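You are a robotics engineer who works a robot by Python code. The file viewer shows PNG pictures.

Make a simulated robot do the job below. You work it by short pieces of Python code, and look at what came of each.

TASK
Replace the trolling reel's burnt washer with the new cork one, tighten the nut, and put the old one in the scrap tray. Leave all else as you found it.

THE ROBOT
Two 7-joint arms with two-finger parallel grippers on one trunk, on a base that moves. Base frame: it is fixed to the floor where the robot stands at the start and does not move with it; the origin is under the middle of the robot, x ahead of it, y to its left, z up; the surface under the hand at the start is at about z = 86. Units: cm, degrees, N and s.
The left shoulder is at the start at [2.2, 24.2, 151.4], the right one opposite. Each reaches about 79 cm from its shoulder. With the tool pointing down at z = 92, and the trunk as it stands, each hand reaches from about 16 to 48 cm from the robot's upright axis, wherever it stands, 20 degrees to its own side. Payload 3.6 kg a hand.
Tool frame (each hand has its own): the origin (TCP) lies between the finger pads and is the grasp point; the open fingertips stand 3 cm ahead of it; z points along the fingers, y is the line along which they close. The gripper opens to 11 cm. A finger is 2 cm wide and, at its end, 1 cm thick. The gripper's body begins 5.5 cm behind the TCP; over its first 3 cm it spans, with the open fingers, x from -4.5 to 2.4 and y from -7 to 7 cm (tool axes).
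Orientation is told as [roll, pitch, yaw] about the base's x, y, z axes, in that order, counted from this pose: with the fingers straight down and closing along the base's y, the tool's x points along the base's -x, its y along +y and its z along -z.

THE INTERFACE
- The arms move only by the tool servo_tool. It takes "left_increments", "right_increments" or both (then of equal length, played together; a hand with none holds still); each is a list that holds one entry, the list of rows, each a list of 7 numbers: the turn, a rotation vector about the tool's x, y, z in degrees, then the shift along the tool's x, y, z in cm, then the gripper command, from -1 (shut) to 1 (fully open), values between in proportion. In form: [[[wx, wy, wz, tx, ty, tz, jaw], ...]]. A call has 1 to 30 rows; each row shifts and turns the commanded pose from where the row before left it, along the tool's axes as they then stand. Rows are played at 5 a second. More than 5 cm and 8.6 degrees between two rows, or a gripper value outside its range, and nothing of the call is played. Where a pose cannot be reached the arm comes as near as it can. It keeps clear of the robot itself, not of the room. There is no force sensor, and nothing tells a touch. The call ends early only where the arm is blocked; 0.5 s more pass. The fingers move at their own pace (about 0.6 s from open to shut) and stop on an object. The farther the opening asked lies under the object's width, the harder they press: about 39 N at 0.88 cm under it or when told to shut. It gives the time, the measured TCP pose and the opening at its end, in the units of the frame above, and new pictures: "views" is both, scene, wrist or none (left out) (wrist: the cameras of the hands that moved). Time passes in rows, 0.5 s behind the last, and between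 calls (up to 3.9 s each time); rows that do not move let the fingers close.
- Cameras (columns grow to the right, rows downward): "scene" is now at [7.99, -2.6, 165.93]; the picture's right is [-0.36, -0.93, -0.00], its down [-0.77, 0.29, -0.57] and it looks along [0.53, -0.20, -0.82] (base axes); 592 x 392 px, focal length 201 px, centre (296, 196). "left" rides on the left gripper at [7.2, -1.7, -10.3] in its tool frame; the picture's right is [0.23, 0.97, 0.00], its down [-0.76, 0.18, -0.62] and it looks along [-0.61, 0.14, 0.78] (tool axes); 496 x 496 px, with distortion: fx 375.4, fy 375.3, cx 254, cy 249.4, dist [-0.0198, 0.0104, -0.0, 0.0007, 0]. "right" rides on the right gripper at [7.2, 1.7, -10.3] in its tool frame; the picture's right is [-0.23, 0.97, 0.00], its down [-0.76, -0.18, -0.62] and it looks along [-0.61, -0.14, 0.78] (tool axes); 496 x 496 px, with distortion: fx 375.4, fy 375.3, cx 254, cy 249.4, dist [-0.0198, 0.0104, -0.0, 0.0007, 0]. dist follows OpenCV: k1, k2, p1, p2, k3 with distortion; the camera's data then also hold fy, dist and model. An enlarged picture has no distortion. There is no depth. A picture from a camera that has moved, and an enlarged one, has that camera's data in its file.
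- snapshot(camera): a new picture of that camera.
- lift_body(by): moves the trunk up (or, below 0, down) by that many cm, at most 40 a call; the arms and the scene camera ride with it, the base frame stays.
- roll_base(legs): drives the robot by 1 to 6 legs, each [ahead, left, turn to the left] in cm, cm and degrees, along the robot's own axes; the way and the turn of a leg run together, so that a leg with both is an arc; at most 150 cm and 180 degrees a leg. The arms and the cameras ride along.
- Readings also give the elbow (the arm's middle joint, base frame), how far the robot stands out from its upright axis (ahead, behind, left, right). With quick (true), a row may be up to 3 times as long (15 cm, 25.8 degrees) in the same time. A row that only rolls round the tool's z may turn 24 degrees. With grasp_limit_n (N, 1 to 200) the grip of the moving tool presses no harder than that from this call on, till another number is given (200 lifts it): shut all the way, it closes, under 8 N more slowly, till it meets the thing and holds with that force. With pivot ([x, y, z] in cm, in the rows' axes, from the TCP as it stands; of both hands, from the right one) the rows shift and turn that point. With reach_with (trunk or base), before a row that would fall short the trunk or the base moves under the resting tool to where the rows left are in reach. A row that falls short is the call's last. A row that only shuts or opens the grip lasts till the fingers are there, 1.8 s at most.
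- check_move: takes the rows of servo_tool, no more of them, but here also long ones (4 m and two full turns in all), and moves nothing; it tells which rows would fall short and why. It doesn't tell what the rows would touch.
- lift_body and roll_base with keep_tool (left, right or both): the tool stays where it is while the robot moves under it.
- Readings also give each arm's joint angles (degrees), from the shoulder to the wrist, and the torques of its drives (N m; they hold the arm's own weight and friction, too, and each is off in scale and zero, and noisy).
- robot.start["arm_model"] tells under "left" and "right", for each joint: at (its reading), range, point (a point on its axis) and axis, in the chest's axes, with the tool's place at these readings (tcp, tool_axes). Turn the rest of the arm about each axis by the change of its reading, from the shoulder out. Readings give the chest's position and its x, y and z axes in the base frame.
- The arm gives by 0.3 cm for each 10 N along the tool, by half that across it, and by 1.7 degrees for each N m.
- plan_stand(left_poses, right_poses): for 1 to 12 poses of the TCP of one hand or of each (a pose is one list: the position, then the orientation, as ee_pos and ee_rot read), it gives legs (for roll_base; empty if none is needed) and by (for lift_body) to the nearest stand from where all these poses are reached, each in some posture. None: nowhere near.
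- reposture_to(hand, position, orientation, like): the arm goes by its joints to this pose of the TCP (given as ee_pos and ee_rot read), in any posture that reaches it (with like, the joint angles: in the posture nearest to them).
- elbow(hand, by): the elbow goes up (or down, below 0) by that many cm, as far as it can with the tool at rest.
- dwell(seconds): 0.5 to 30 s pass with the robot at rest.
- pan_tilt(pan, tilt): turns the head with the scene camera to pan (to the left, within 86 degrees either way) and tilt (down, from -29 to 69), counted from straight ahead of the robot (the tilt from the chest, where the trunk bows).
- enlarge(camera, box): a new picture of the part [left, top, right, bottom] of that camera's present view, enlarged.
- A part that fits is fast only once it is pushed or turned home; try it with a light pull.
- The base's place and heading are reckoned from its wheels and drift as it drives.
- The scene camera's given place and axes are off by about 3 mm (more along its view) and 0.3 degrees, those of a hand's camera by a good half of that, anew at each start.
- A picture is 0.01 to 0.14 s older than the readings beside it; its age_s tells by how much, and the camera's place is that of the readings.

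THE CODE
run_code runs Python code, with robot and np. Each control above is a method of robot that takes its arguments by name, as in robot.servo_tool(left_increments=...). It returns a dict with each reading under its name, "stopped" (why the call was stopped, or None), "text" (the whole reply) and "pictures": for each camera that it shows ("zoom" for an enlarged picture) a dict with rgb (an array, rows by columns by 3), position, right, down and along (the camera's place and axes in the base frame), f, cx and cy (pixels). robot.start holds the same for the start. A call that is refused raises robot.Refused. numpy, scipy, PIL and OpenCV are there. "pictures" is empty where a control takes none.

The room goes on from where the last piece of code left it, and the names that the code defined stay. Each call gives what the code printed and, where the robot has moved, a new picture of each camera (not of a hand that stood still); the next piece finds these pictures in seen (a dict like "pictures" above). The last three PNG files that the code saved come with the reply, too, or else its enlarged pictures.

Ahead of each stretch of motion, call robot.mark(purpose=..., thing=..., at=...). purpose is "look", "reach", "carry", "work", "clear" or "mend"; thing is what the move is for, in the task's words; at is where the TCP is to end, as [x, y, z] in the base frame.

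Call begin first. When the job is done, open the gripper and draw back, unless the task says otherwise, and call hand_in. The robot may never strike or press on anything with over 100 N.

Request:
begin()

```text
The code runs in /workdir/runs/start0.
clock: 0.0
left_ee_pos: [41.21, 0.97, 111.64]
left_ee_rot: [0.0, 0.0, 0.0]
left_finger_gap: 10.99
left_joint angles: [26.5, -9.7, -33.0, 79.6, 57.7, -135.7, 86.5]
left_joint torques: [9.96, -6.02, 0.64, 6.76, -0.07, -0.06, 0.02]
left_elbow: [18.04, 17.35, 125.16]
right_ee_pos: [42.5, -37.89, 108.95]
right_ee_rot: [0.0, 0.0, -0.1]
right_finger_gap: 10.97
right_joint angles: [41.3, 53.6, -61.2, 83.7, 90.2, -89.0, 52.5]
right_joint torques: [11.81, 6.88, 5.0, 1.14, -0.04, 0.04, -0.04]
right_elbow: [16.49, -47.67, 136.77]
trunk travel left (down, up): [-62.7, 13.6]
robot x, y, heading: [0.02, -0.01, -0.2]
stands out: [48.4, 27.0, 30.3, 55.0]
chest position: [0.22, -0.07, 151.36]
chest axes: [[1.0, 0.0, -0.0048], [0.0, 1.0, 0.0002], [0.0048, -0.0002, 1.0]]
head pan, tilt: [-20.9, 55.1]
at 0 s; pictures: scene, right, left
```

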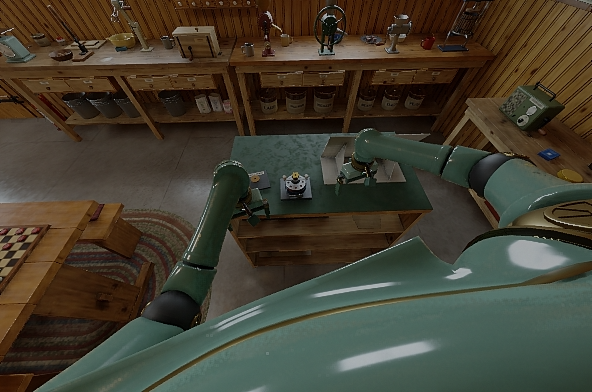

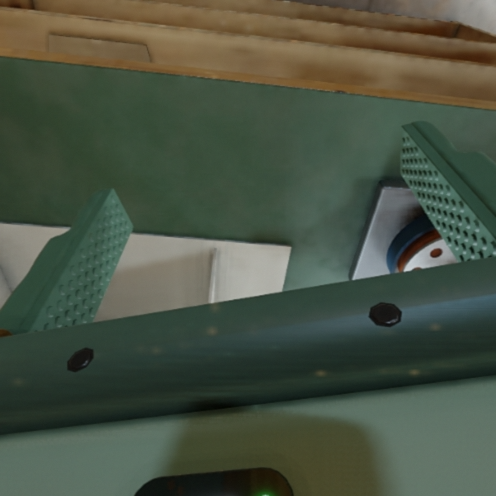

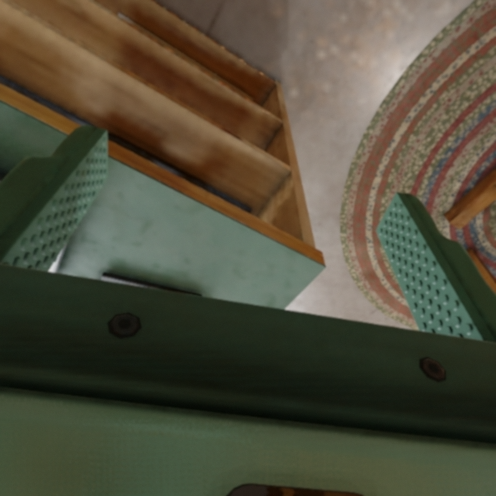

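```python
from PIL import Image
print(robot.start.keys())
print(robot.start["arm_model"])
r=robot.enlarge(camera="scene", box=[225,120,435,225])
Image.fromarray(r['pictures']['zoom']['rgb']).save('a.png')
r=robot.enlarge(camera="scene", box=[240,155,330,215])
Image.fromarray(r['pictures']['zoom']['rgb']).save('b.png')
print({k:v for k,v in r['pictures']['zoom'].items() if k!='rgb'}, r['pictures']['zoom']['rgb'].shape)
```

```text
dict_keys(['stopped', 'text', 'clock', 'left_ee_pos', 'left_ee_rot', 'left_finger_gap', 'left_joint angles', 'left_joint torques', 'left_elbow', 'right_ee_pos', 'right_ee_rot', 'right_finger_gap', 'right_joint angles', 'right_joint torques', 'right_elbow', 'trunk travel left (down, up)', 'robot x, y, heading', 'stands out', 'chest position', 'chest axes', 'head pan, tilt', 'pictures', 'arm_model'])
{'left': {'at': [26.47, -9.72, -32.99, 79.65, 57.69, -135.74, 86.53], 'range': [[-66.0, 170.0], [-23.0, 147.0], [-147.0, 147.0], [2.0, 144.0], [-164.0, 164.0], [-164.0, 164.0], [-172.0, 172.0]], 'point': [[1.95, 17.4, 0.02], [1.95, 24.2, 0.02], [6.06, 22.62, -8.24], [17.73, 17.36, -26.17], [25.78, 12.01, -26.26], [41.0, 1.08, -20.57], [41.03, 1.08, -26.07]], 'axis': [[0.0, -1.0, 0.0002], [0.895, 0.0001, 0.446], [-0.4396, 0.1691, 0.8822], [-0.5505, -0.8267, -0.1159], [-0.7771, 0.5582, -0.2906], [-0.8666, -0.0522, 0.4962], [-0.0046, 0.0002, 1.0]], 'slides': [False, False, False, False, False, False, False], 'tcp': [41.09, 1.08, -39.57], 'tool_axes': [[-1.0, 0.0, -0.0046], [0.0, 1.0, -0.0002], [0.0046, -0.0002, -1.0]]}, 'right': {'at': [41.25, 53.57, -61.21, 83.7, 90.17, -88.96, 52.55], 'range': [[-66.0, 170.0], [-23.0, 147.0], [-147.0, 147.0], [2.0, 144.0], [-164.0, 164.0], [-164.0, 164.0], [-172.0, 172.0]], 'point': [[1.95, -17.34, 0.03], [1.95, -24.14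, 0.03], [5.61, -31.67, -4.15], [16.58, -47.73, -14.51], [25.42, -46.27, -18.13], [42.36, -37.87, -23.22], [42.39, -37.88, -28.72]], 'axis': [[0.0, -1.0, 0.0002], [-0.7516, -0.0001, -0.6597], [0.3917, -0.8047, -0.4462], [0.4031, -0.2858, 0.8694], [0.8651, 0.429, -0.26], [0.6902, -0.5267, -0.4962], [0.0049, -0.0011, -1.0]], 'slides': [False, False, False, False, False, False, False], 'tcp': [42.46, -37.89, -42.22], 'tool_axes': [[-1.0, -0.0007, -0.0049], [-0.0007, 1.0, -0.0011], [0.0049, -0.0011, -1.0]]}}
{'position': array([  7.99,  -2.6 , 165.93]), 'right': array([-3.571e-01, -9.341e-01, -1.000e-04]), 'down': array([-0.7665,  0.2931, -0.5715]), 'along': array([ 0.5338, -0.2041, -0.8206]), 'f': 1310.5, 'cx': 367.9, 'cy': 267.9, 'age_s': 0.016} (392, 592, 3)
at 0 s; pictures: a.png, b.png
```

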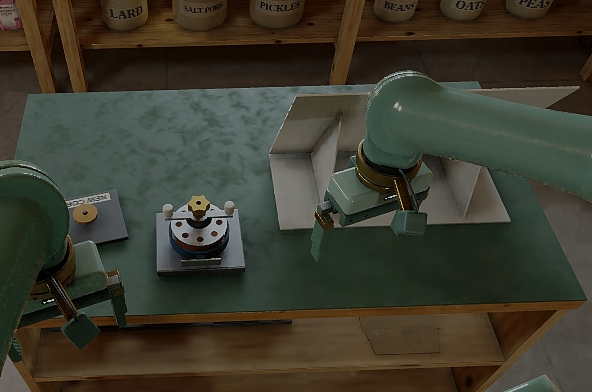

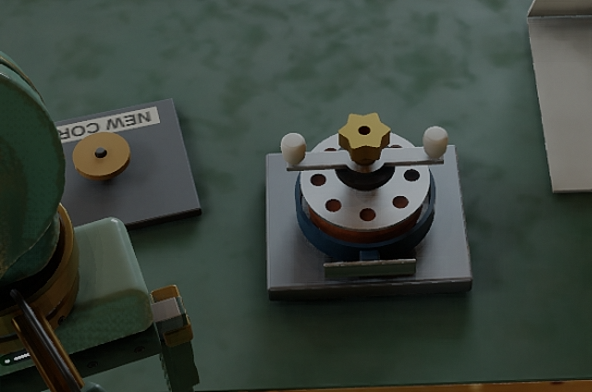

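```python
import cv2
def sv(p,name,scale=2,g=0.7):
    im=(255*(p['rgb']/255.)**g).astype(np.uint8)
    im=cv2.resize(im,None,fx=scale,fy=scale,interpolation=cv2.INTER_CUBIC)
    Image.fromarray(im).save(name)
def zoom(cam,box,name,scale=2,g=0.7):
    r=robot.enlarge(camera=cam, box=box); p=r['pictures']['zoom']; sv(p,name,scale,g); return p
z1=zoom('scene',[272,165,320,202],'a.png')
z2=zoom('scene',[235,160,285,195],'b.png')
z3=zoom('scene',[310,125,440,205],'c.png')
for z in (z1,z2,z3): print({k:v for k,v in z.items() if k!='rgb'}, z['rgb'].shape)
```

```text
{'position': array([  7.99,  -2.6 , 165.93]), 'right': array([-3.571e-01, -9.341e-01, -1.000e-04]), 'down': array([-0.7665,  0.2931, -0.5715]), 'along': array([ 0.5338, -0.2041, -0.8206]), 'f': 2125.1, 'cx': 296.0, 'cy': 328.4, 'age_s': 0.016} (392, 592, 3)
{'position': array([  7.99,  -2.6 , 165.93]), 'right': array([-3.571e-01, -9.341e-01, -1.000e-04]), 'down': array([-0.7665,  0.2931, -0.5715]), 'along': array([ 0.5338, -0.2041, -0.8206]), 'f': 2246.5, 'cx': 699.2, 'cy': 403.2, 'age_s': 0.016} (392, 592, 3)
{'position': array([  7.99,  -2.6 , 165.93]), 'right': array([-3.571e-01, -9.341e-01, -1.000e-04]), 'down': array([-0.7665,  0.2931, -0.5715]), 'along': array([ 0.5338, -0.2041, -0.8206]), 'f': 913.4, 'cx': -63.8, 'cy': 337.2, 'age_s': 0.016} (392, 592, 3)
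at 0 s; pictures: a.png, b.png, c.png
```

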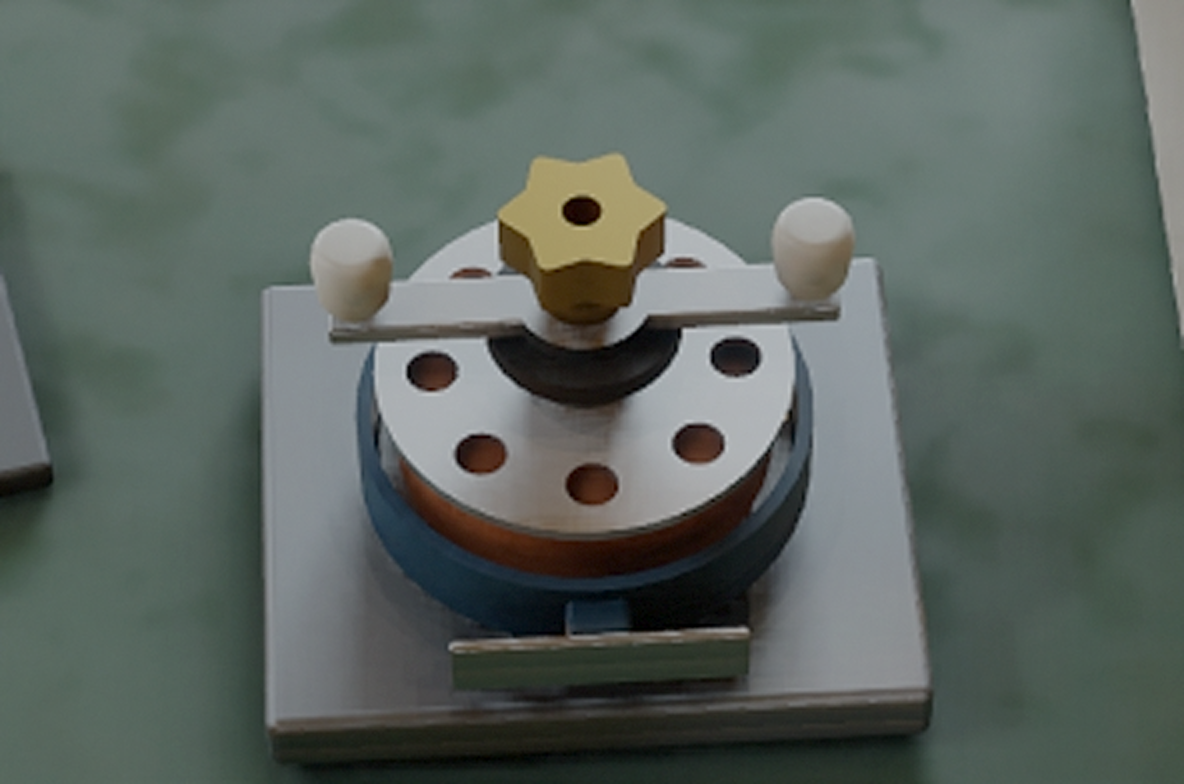

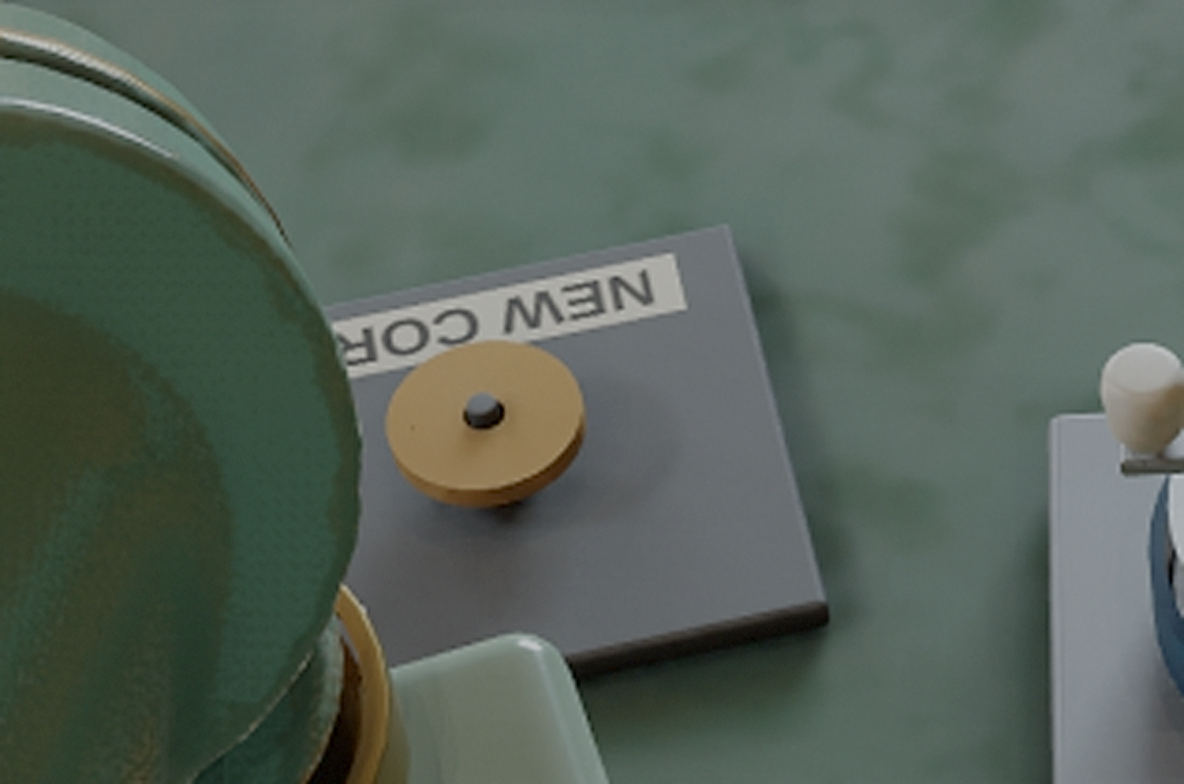

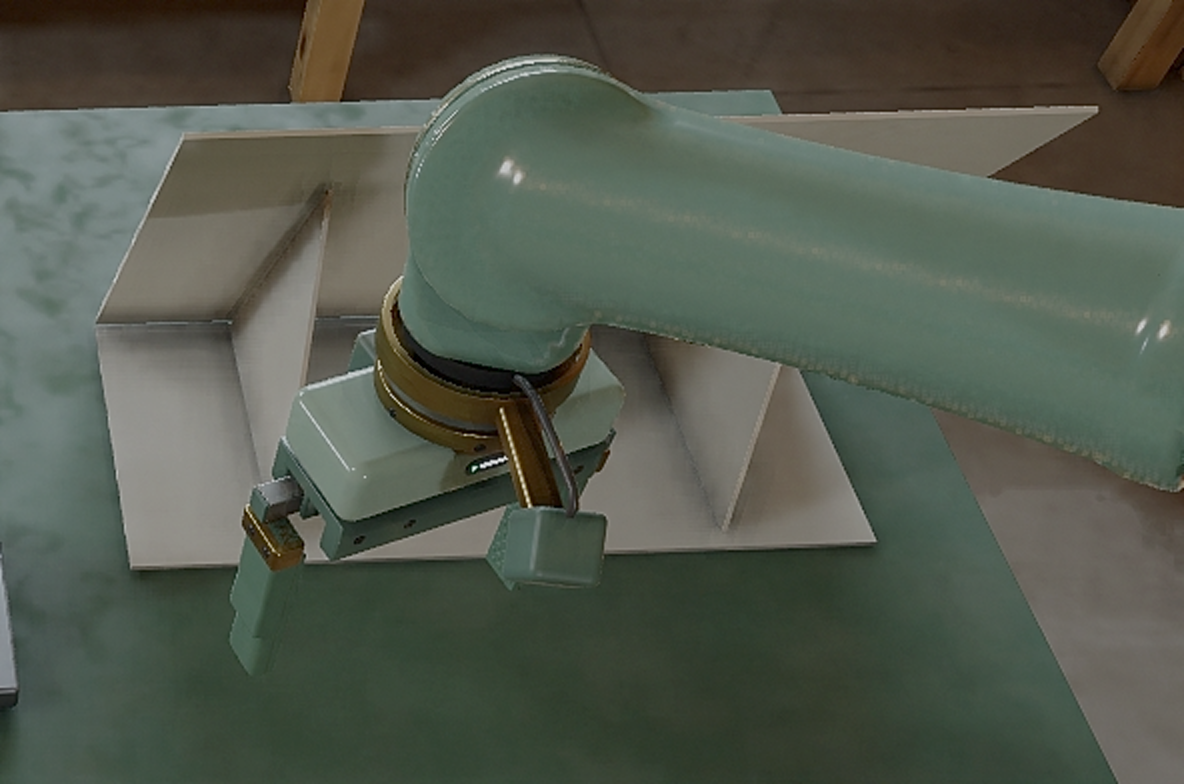

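```python
z1=zoom('scene',[450,75,592,200],'a.png')
z2=zoom('scene',[230,0,500,125],'b.png')
z3=zoom('scene',[0,0,240,140],'c.png')
```

```text
at 0 s; pictures: a.png, b.png, c.png
```

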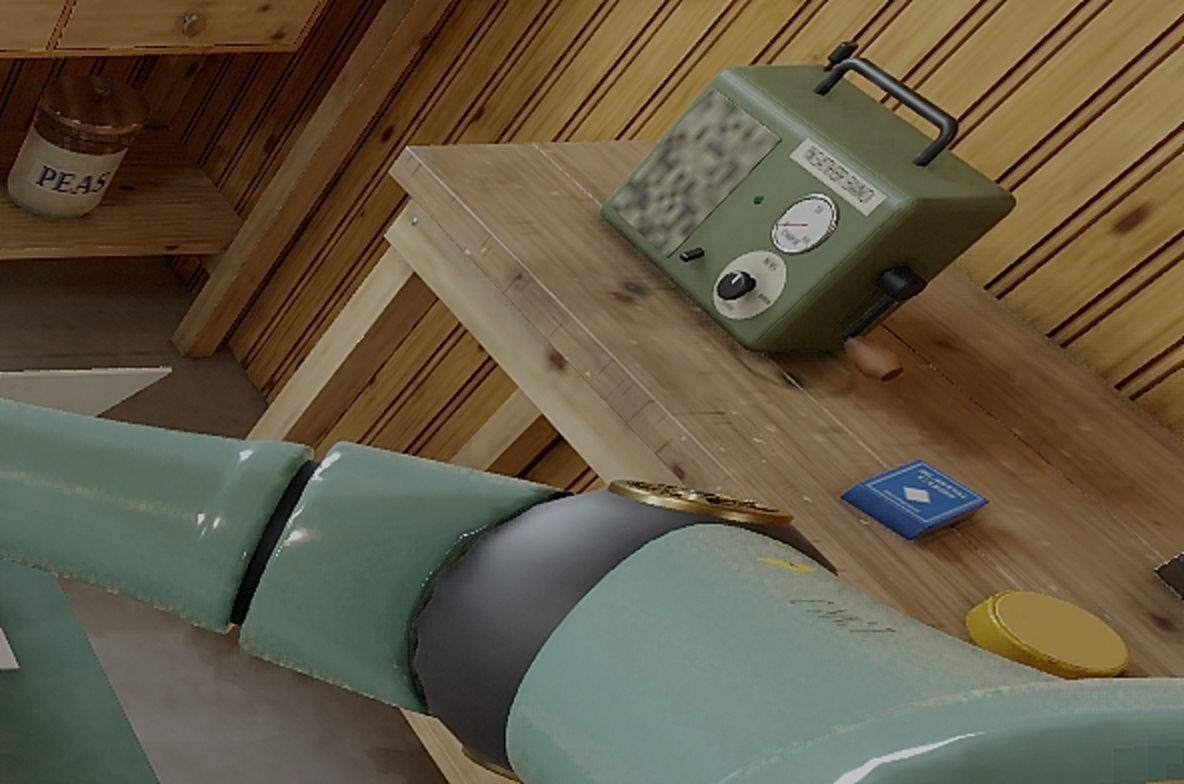

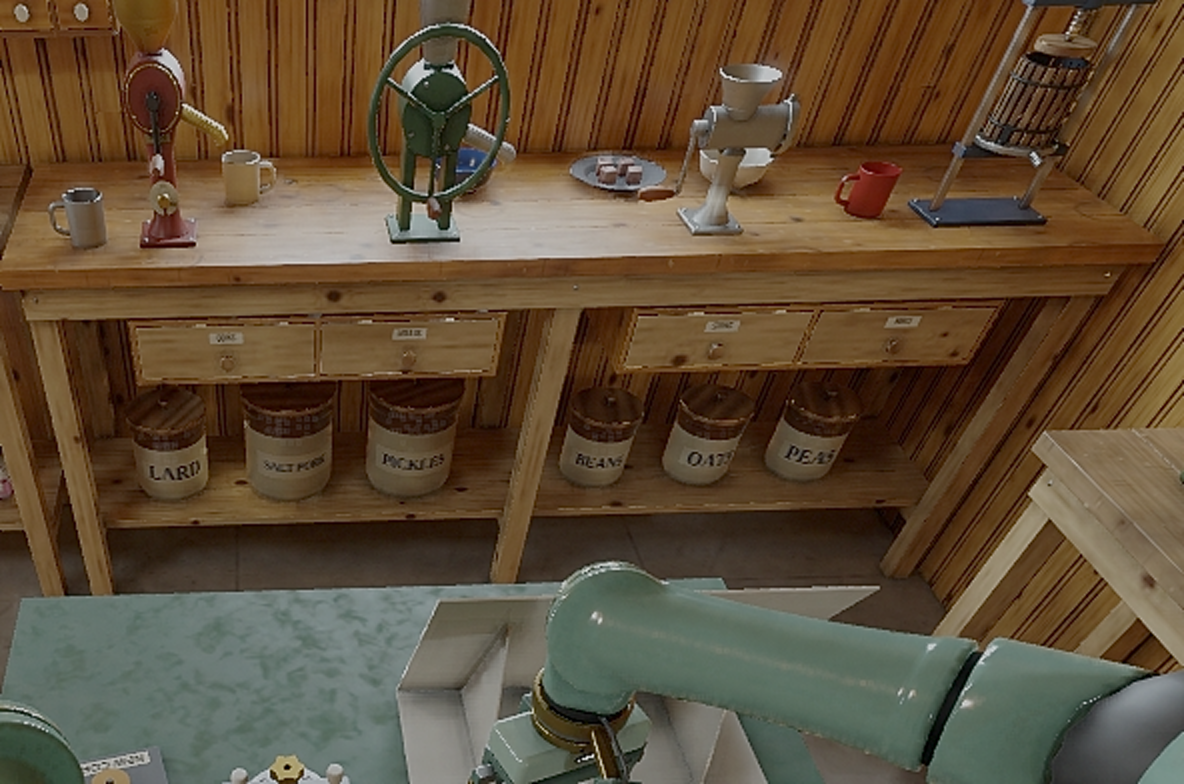

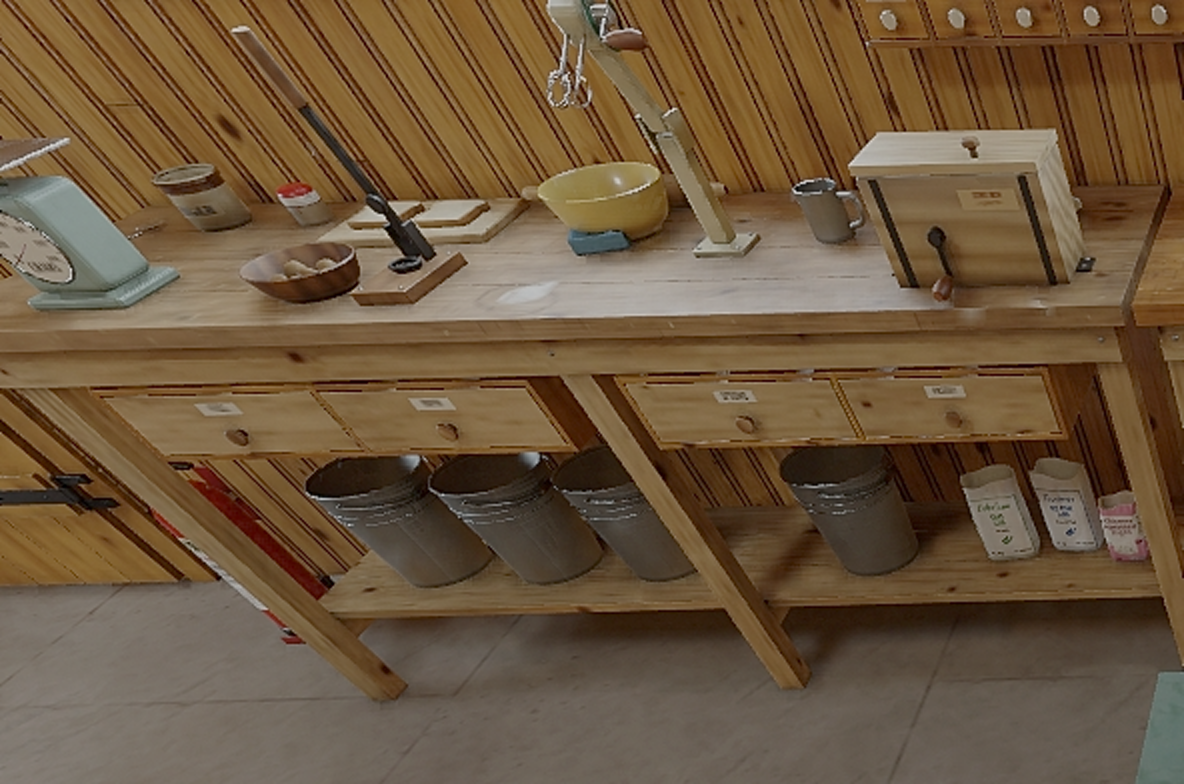

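```python
S0=robot.start['pictures']['scene']
def ray(p,u,v):
    if 'dist' in p and p.get('dist') is not None:
        K=np.array([[p['f'],0,p['cx']],[0,p.get('fy',p['f']),p['cy']],[0,0,1]])
        x,y=cv2.undistortPoints(np.array([[[u,v]]],float),K,np.array(p['dist'],float))[0,0]
    else:
        x=(u-p['cx'])/p['f']; y=(v-p['cy'])/p['f']
    d=x*np.array(p['right'])+y*np.array(p['down'])+np.array(p['along'])
    return np.array(p['position'],float),d/np.linalg.norm(d)
def onz(p,u,v,z):
    o,d=ray(p,u,v); return o+d*(z-o[2])/d[2]
def proj(p,X):
    X=np.array(X,float)-np.array(p['position'])
    x=X@np.array(p['right']);y=X@np.array(p['down']);z=X@np.array(p['along'])
    x/=z;y/=z
    if 'dist' in p and p.get('dist') is not None:
        k1,k2,p1,p2,k3=p['dist']; r2=x*x+y*y; s=1+k1*r2+k2*r2*r2+k3*r2**3
        x,y=x*s+2*p1*x*y+p2*(r2+2*x*x), y*s+p1*(r2+2*y*y)+2*p2*x*y
    return np.array([p['cx']+p['f']*x,p['cy']+p.get('fy',p['f'])*y])
for n,(u,v) in dict(bl=(235,136),fr=(432,209),fl=(231,218),scrFL=(324.3,184),scrFR=(406,181.5),scrBL=(320.5,157),reel=(296,188),cork=(255.5,178)).items():
    print(n,onz(S0,u,v,86).round(1))
print({k:v for k,v in robot.start['pictures']['left'].items() if k!='rgb'})
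z1=zoom('scene',[225,200,435,275],'a.png')
z2=zoom('right',[250,0,496,300],'b.png')
z3=zoom('left',[0,0,350,330],'c.png')
```

```text
bl [115.2  -3.5  86. ]
fr [ 30.5 -78.9  86. ]
fl [59.2  9.2 86. ]
scrFL [ 61.8 -38.5  86. ]
scrFR [ 48.3 -78.2  86. ]
scrBL [ 80.  -44.9  86. ]
reel [ 64.5 -24.2  86. ]
cork [78.1 -6.9 86. ]
{'position': array([ 34.16,  -0.7 , 121.86]), 'right': array([-2.275e-01,  9.737e-01,  6.000e-04]), 'down': array([0.762 , 0.1776, 0.6227]), 'along': array([ 0.6063,  0.1421, -0.7825]), 'f': 375.4, 'cx': 254.0, 'cy': 249.4, 'fy': 375.3, 'dist': array([-0.0198,  0.0104, -0.    ,  0.0007,  0.    ]), 'model': 'radial', 'age_s': 0.032}
at 0 s; pictures: a.png, b.png, c.png
```

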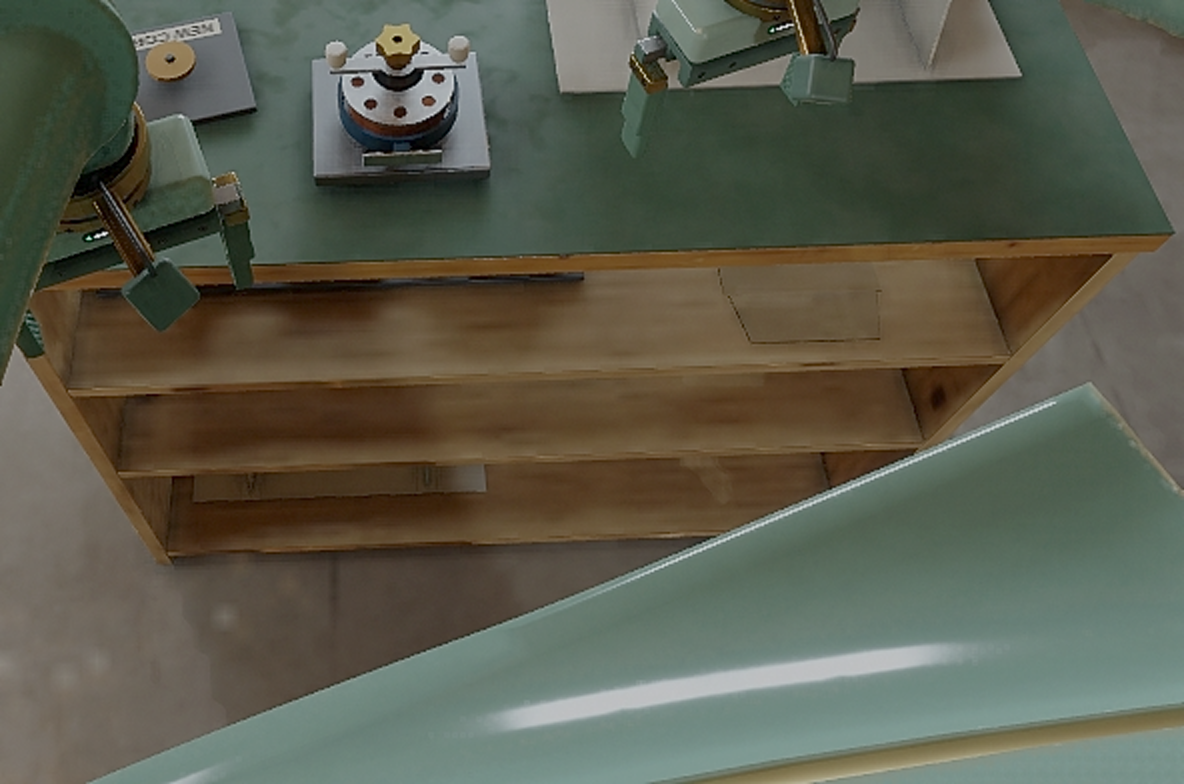

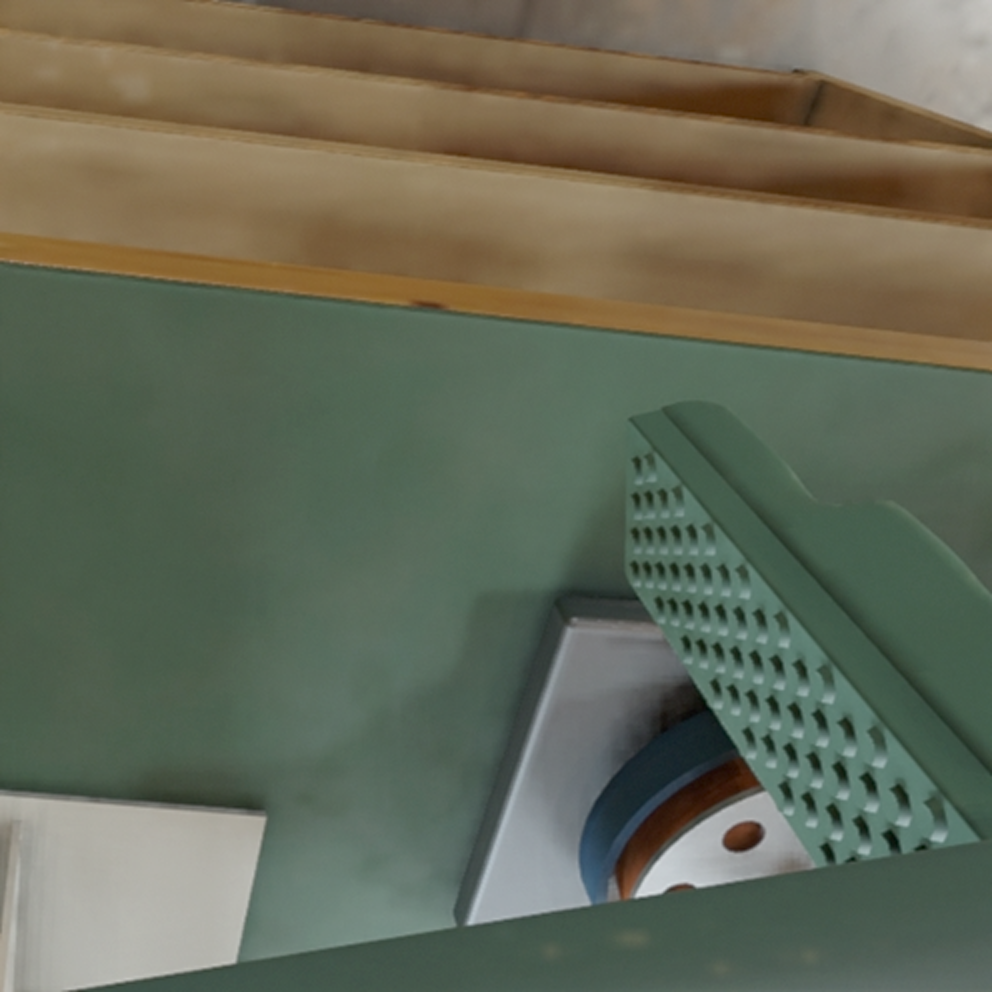

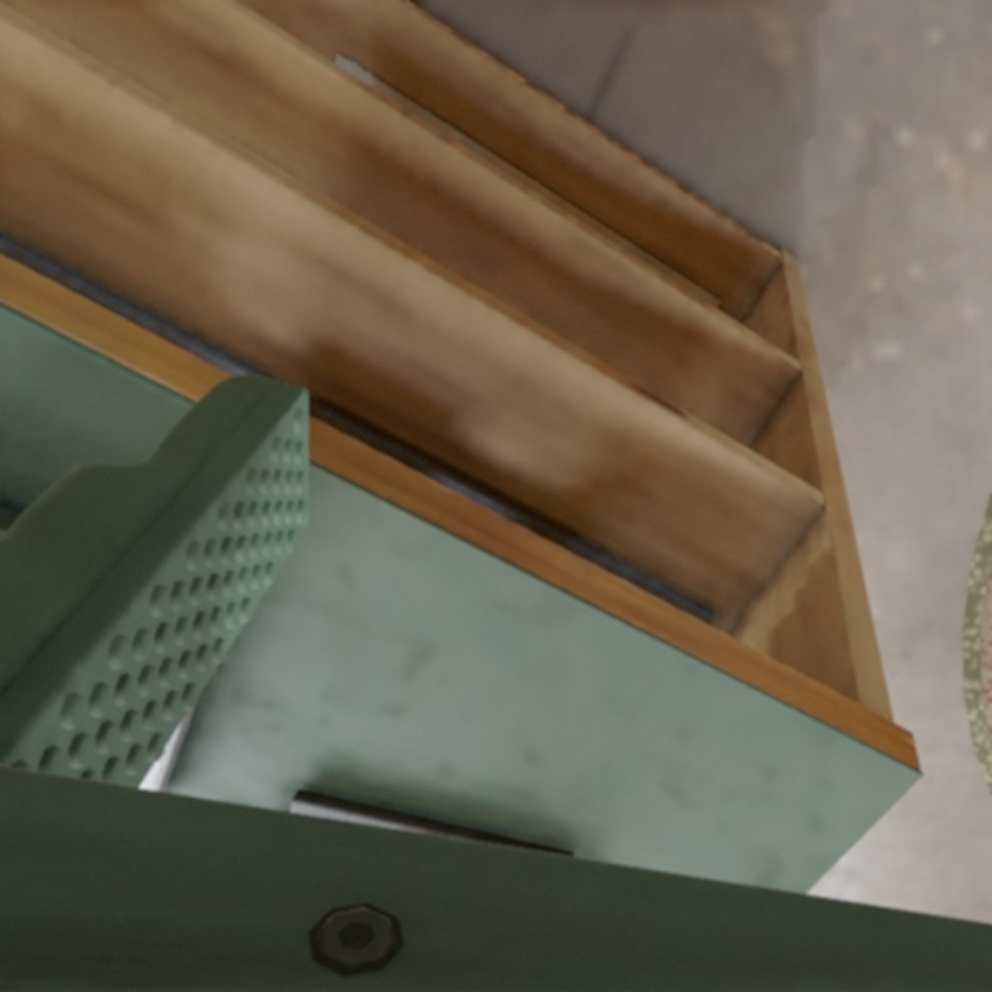

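```python
def tri(obs):
    A=np.zeros((3,3));b=np.zeros(3)
    for p,u,v in obs:
        o,d=ray(p,u,v); M=np.eye(3)-np.outer(d,d); A+=M;b+=M@o
    X=np.linalg.solve(A,b)
    res=[np.linalg.norm((np.eye(3)-np.outer(ray(p,u,v)[1],ray(p,u,v)[1]))@(X-ray(p,u,v)[0])) for p,u,v in obs]
    return X.round(2),np.round(res,2)
def h(u,v,s=2): return ((u+.5)/s-.5,(v+.5)/s-.5)
zr=z2; zl=z3; zb=z1
za=zoom('scene',[272,165,320,202],'a.png')
zc=zoom('scene',[310,125,440,205],'c.png')
zk=zoom('scene',[235,160,285,195],'b.png')
print('screen FL',tri([(zr,*h(265,813)),(zc,*h(131,568))]))
print('plate FR top',tri([(zr,*h(568,618)),(za,*h(930,690))]))
print('plate BR top',tri([(zr,*h(467,925)),(za,*h(876,258))]))
print('hole',tri([(zr,*h(743,836)),(za,*h(698,443))]))
print('cork plate FR',tri([(zl,*h(293,800)),(zk,*h(827,603))]))
for z in (90,92,94,96,98): print(z,'nut',onz(za,*h(582,211),z).round(2),'spool',onz(za,*h(585,372),z).round(2),'cork',onz(zk,*h(484,411),z).round(2))
o=onz(zc,*h(97,323),86.4); print(o)
for z in (100,105,110,115): print(z,onz(zc,*h(184,133),z).round(1),onz(zc,*h(1097,107),z).round(1))
print(robot.plan_stand(left_poses=[[61,-23,96,0,0,-18],[74,-6.5,92,0,0,-18],[61,-23,108,0,0,-18]],right_poses=[[61,-23,95,0,0,-18],[61,-23,108,0,0,-18]]))
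```

```text
screen FL (array([ 61.23, -38.24,  86.34]), array([0.14, 0.14]))
plate FR top (array([ 54.82, -28.55,  88.25]), array([0.18, 0.18]))
plate BR top (array([ 66.64, -32.24,  88.04]), array([0.38, 0.38]))
hole (array([ 60.17, -25.02,  92.48]), array([0.09, 0.09]))
cork plate FR (array([ 68.9 , -12.12,  87.45]), array([0.31, 0.31]))
90 nut [ 69.4  -25.82  90.  ] spool [ 64.86 -24.16  90.  ] cork [74.44 -6.52 90.  ]
92 nut [ 67.79 -25.21  92.  ] spool [ 63.36 -23.59  92.  ] cork [72.69 -6.41 92.  ]
94 nut [ 66.17 -24.59  94.  ] spool [ 61.86 -23.03  94.  ] cork [70.94 -6.31 94.  ]
96 nut [ 64.55 -23.98  96.  ] spool [ 60.37 -22.46  96.  ] cork [69.19 -6.21 96.  ]
98 nut [ 62.93 -23.37  98.  ] spool [ 58.87 -21.89  98.  ] cork [67.44 -6.1  98.  ]
[ 79.36270728 -44.5911181   86.4       ]
100 [ 78.9 -48.2 100. ] [ 62.6 -97.  100. ]
105 [ 73.5 -44.7 105. ] [ 58.5 -89.9 105. ]
110 [ 68.2 -41.3 110. ] [ 54.3 -82.7 110. ]
115 [ 62.8 -37.8 115. ] [ 50.2 -75.6 115. ]
{'stopped': None, 'text': 'legs: [[30.0, -7.5, 0.0]]\nby: -30.0', 'legs': [[30.0, -7.5, 0.0]], 'by': -30.0, 'pictures': {}}
at 0 s; pictures: scene, a.png, c.png, b.png
```

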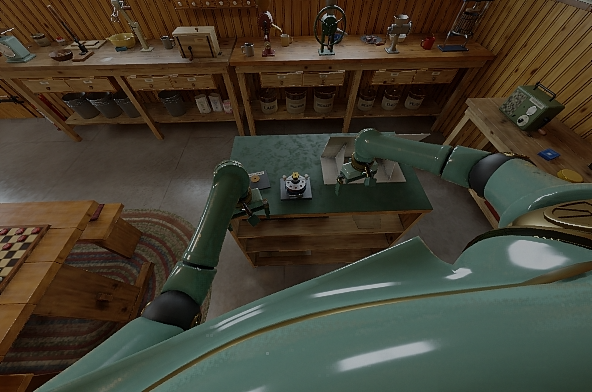

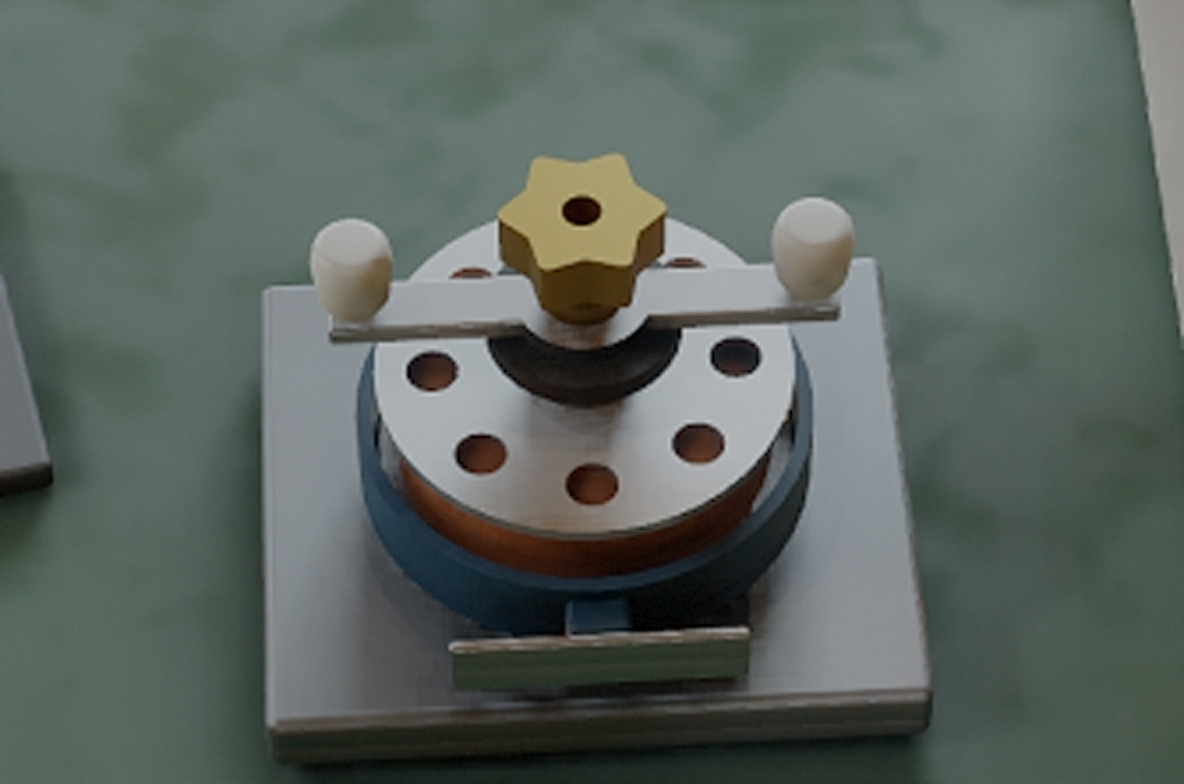

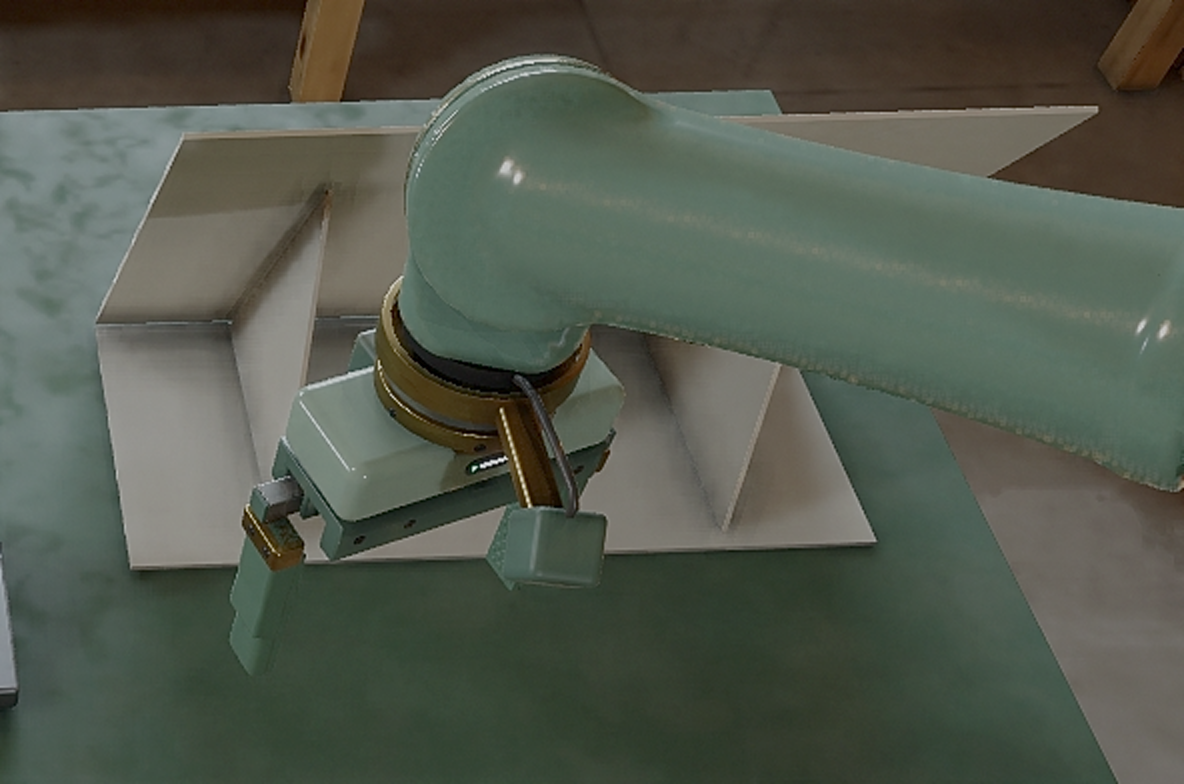

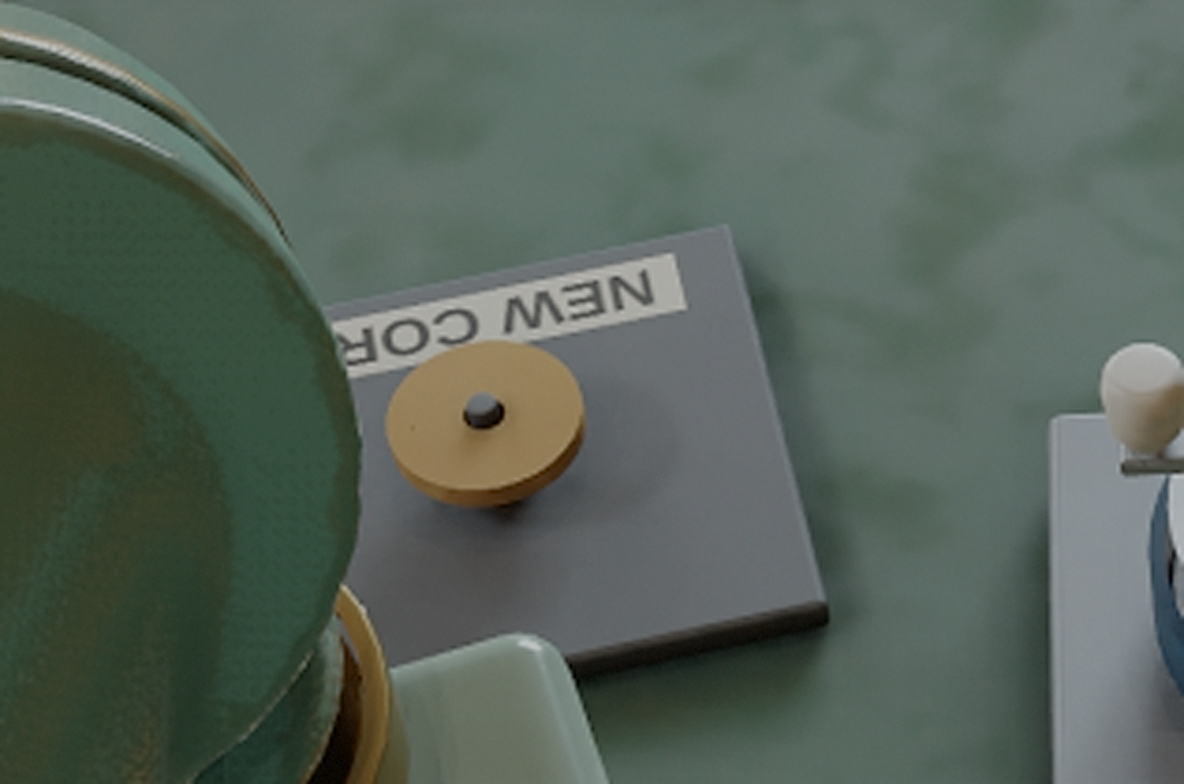

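```python
from scipy.spatial.transform import Rotation as Rot
from scipy.optimize import least_squares
AM=robot.start['arm_model']
def fk(hand,q,pts=False):
    m=AM[hand]; R=np.eye(3); t=np.zeros(3); P=[]
    for i in range(7):
        a=np.array(m['axis'][i],float); a/=np.linalg.norm(a); p=np.array(m['point'][i])
        P.append(R@p+t)
        Ri=Rot.from_rotvec(a*np.radians(q[i]-m['at'][i])).as_matrix()
        t=R@(p-Ri@p)+t; R=R@Ri
    X=R@np.array(m['tcp'])+t; A=R@np.array(m['tool_axes']).T
    return (X,A,P) if pts else (X,A)
R0=np.diag([-1.,1,-1])
def RT(rpy): return Rot.from_euler('xyz',rpy,degrees=True).as_matrix()@R0
def ik(hand,X,A,q0,w=0.003):
    rg=np.array(AM[hand]['range'])
    def f(q):
        x,a=fk(hand,q)
        return np.r_[x-X,Rot.from_matrix(a@A.T).as_rotvec()*30,w*(q-q0)]
    s=least_squares(f,np.clip(q0,rg[:,0]+1,rg[:,1]-1),bounds=(rg[:,0],rg[:,1]))
    return s.x,np.linalg.norm(s.fun[:6])
nv=np.array([np.cos(np.radians(-18.05)),np.sin(np.radians(-18.05)),0]); tv=np.array([-nv[1],nv[0],0])
def nt(X): return np.round([X@nv,X@tv,X[2]],1)
for z in (0,5,8): print('carcass',nt(onz(zb,*h(170,558),z)))
print('edge',nt(onz(zb,*h(1172,233),86)),nt(onz(zb,*h(260,264),86)),nt(onz(zl,*h(920,770),86)))
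reel=np.array([62.8,-23.4,97]); cork=np.array([73.5,-6.5,91])
print(nt(reel),nt(cork))
qs={k:np.array(robot.start[k+'_joint angles']) for k in ('left','right')}
for dz in (0,-10,-15,-20,-25):
  for hand,name,P in (('left','nut',[46.5,-2,97]),('left','cork',[52,18,92]),('left','up',[46.5,-2,108]),('right','wash',[46.5,-2,95]),('right','up',[46.5,-2,108])):
    X=np.array(P)-[0.2,0,151.4+dz]
    q,e=ik(hand,X,RT([0,0,0]),qs[hand]); print(dz,hand,name,q.round(0),round(e,2),(fk(hand,q,True)[2][3]+[0,0,151.4+dz]).round(0))
```

```text
carcass [55.7 30.8  0. ]
carcass [54.3 29.9  5. ]
carcass [53.4 29.3  8. ]
edge [ 53.3 -65.8  86. ] [54.2  9.1 86. ] [54.6 33.7 86. ]
[67.  -2.8 97. ] [71.9 16.6 91. ]
0 left nut [ 47. -21. -47.  11.  44. -69.  53.] 1.99 [ 24.  11. 134.]
0 left cork [ 46.  -2. -40.  11.  49. -61.  28.] 3.79 [ 26.  21. 132.]
0 left up [  40.  -14.  -38.   49.   50. -108.   72.] 0.0 [ 23.  15. 130.]
0 right wash [ 48. -16. -78.  11.  74. -64.  50.] 1.64 [ 24. -13. 132.]
0 right up [ 52.   3. -72.  58.  80. -98.  82.] 0.0 [ 27. -23. 133.]
-10 left nut [  41.  -14.  -39.   46.   49. -105.   71.] 0.0 [ 23.  15. 120.]
-10 left cork [ 44.   4. -33.  37.  52. -91.  43.] 0.01 [ 25.  25. 120.]
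-10 left up [  40.  -17.  -29.   66.   61. -139.   88.] 0.0 [ 23.  14. 121.]
-10 right wash [ 50.   0. -73.  51.  77. -92.  77.] 0.0 [ 27. -22. 122.]
-10 right up [  63.    9.  -76.   73.   98. -111.   97.] 0.0 [ 30. -26. 128.]
-15 left nut [  40.  -14.  -35.   58.   54. -121.   79.] 0.0 [ 23.  15. 115.]
-15 left cork [  41.    6.  -28.   53.   56. -107.   53.] 0.0 [ 24.  26. 114.]
-15 left up [  41.  -23.  -20.   71.   65. -158.   97.] 0.0 [ 23.  11. 117.]
-15 right wash [  54.    4.  -72.   62.   83. -102.   86.] 0.0 [ 28. -24. 119.]
-15 right up [  71.   10.  -79.   78.  107. -114.  102.] 0.0 [ 32. -27. 127.]
-20 left nut [  40.  -16.  -30.   65.   59. -136.   86.] 0.0 [ 23.  14. 110.]
-20 left cork [  40.    6.  -24.   63.   62. -122.   61.] 0.0 [ 24.  26. 109.]
-20 left up [  59.   -5.  -50.   73.  107. -152.  119.] 0.0 [ 29.  19. 117.]
-20 right wash [  59.    7.  -74.   70.   92. -108.   93.] 0.0 [ 29. -25. 116.]
-20 right up [  79.   11.  -82.   80.  116. -115.  105.] 0.0 [ 33. -27. 126.]
-25 left nut [  40.  -22.  -21.   70.   63. -154.   94.] 0.0 [ 23.  11. 106.]
-25 left cork [  41.    4.  -19.   70.   69. -138.   70.] 0.0 [ 25.  26. 105.]
-25 left up [  70.   -1.  -58.   74.  120. -148.  123.] 0.0 [ 32.  21. 117.]
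-25 right wash [  66.    9.  -77.   75.  101. -112.   99.] 0.0 [ 31. -26. 114.]
-25 right up [  87.   12.  -84.   81.  125. -116.  107.] 0.0 [ 33. -28. 125.]
at 0 s; pictures: none, as the robot has not moved
```

```python
robot.mark(purpose="reach",thing="the reel's nut",at=[59,-20,111.6])
r=robot.roll_base(legs=[[20.5,-5,-17.8]])
print(r['text']); last=r
S1=r['pictures']['scene']; sv(S1,'a.png')
```

```text
clock: 3.9
left_ee_pos: [59.02, -20.39, 111.65]
left_ee_rot: [-0.1, 0.1, -18.6]
left_finger_gap: 10.99
left_joint angles: [28.8, -6.4, -37.9, 79.7, 62.9, -134.4, 90.1]
left_joint torques: [9.88, -5.39, 0.87, 7.2, -0.06, -0.01, 0.01]
left_elbow: [43.6, 3.47, 125.43]
right_ee_pos: [47.92, -57.83, 109.0]
right_ee_rot: [0.0, 0.0, -18.7]
right_finger_gap: 10.97
right_joint angles: [41.2, 53.6, -61.2, 83.7, 90.2, -88.9, 52.5]
right_joint torques: [11.83, 6.67, 4.96, 1.28, -0.11, 0.06, -0.02]
right_elbow: [20.51, -58.68, 136.76]
trunk travel left (down, up): [-62.7, 13.6]
robot x, y, heading: [20.03, -8.2, -18.5]
stands out: [48.4, 31.0, 30.1, 55.0]
chest position: [19.87, -8.3, 151.41]
chest axes: [[0.9478, -0.3189, -0.0044], [0.3189, 0.9478, 0.0], [0.0041, -0.0014, 1.0]]
head pan, tilt: [-20.9, 55.1]
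at 4 s; pictures: scene, right, left, a.png
```

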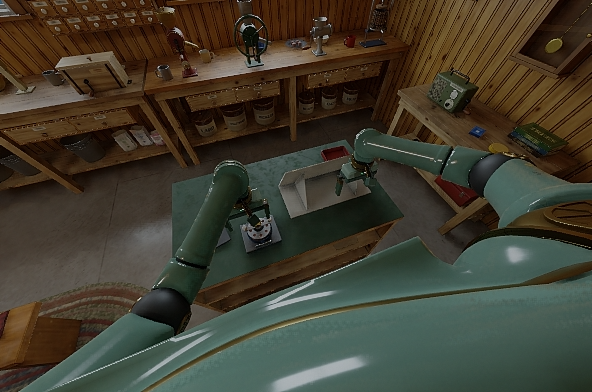

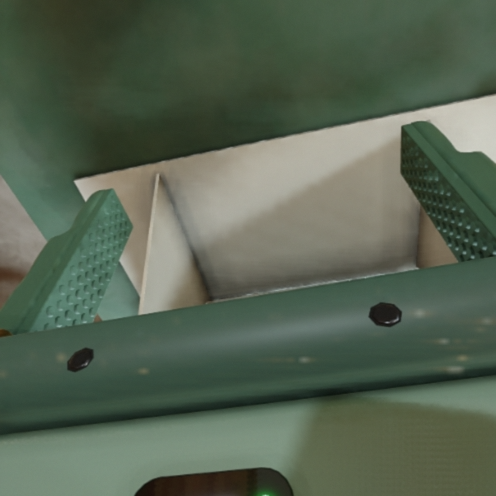

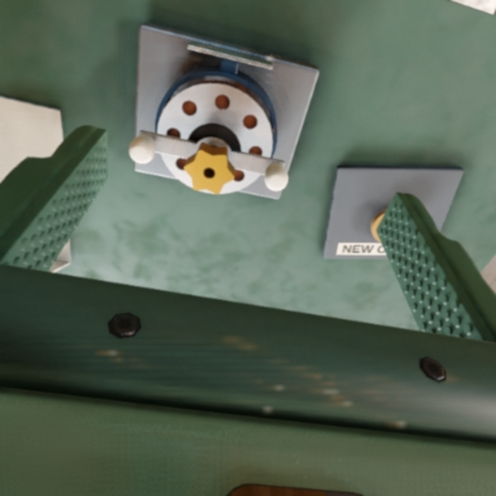

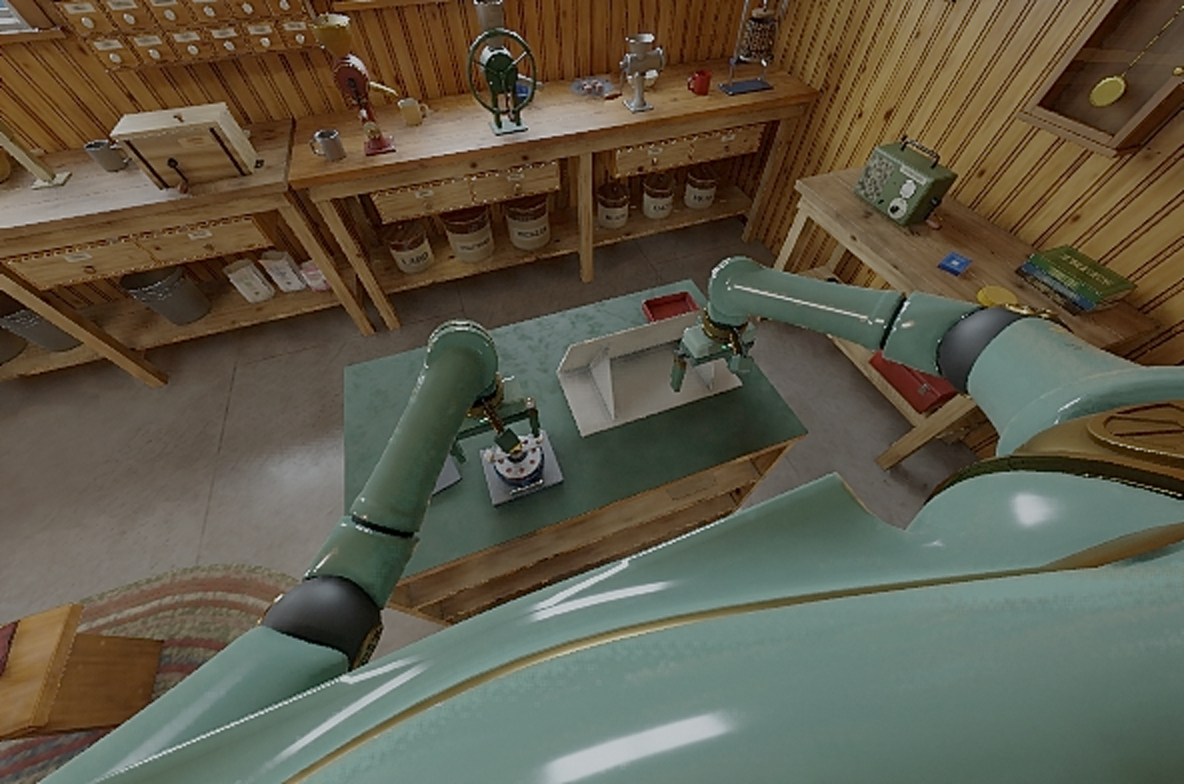

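```python
L1=r['pictures']['left']; 
zt=zoom('scene',[305,132,365,172],'a.png')
zl1=zoom('left',[115,10,335,230],'b.png')
zl2=zoom('left',[376,0,496,120],'c.png',1)
print({k:v for k,v in zl1.items() if k!='rgb'})
```

```text
Traceback (most recent call last):
  File "code8", line 1, in <module>
    L1=r['pictures']['left'];
       ~~~~~~~~~~~~~^^^^^^^^
KeyError: 'left'
at 4 s; pictures: none, as the robot has not moved
```

```python
L1=seen['left']; R1=seen['right']
zt=zoom('scene',[305,132,365,172],'a.png')
zl1=zoom('left',[115,10,335,230],'b.png')
zl2=zoom('left',[376,0,496,120],'c.png',1)
print({k:v for k,v in zl1.items() if k!='rgb'})
```

```text
{'position': array([ 51.71, -19.61, 121.85]), 'right': array([9.540e-02, 9.955e-01, 6.000e-04]), 'down': array([ 0.7786, -0.075 ,  0.623 ]), 'along': array([ 0.6202, -0.059 , -0.7823]), 'f': 838.7, 'cx': 313.7, 'cy': 539.2, 'age_s': 0.046}
at 4 s; pictures: a.png, b.png, c.png
```

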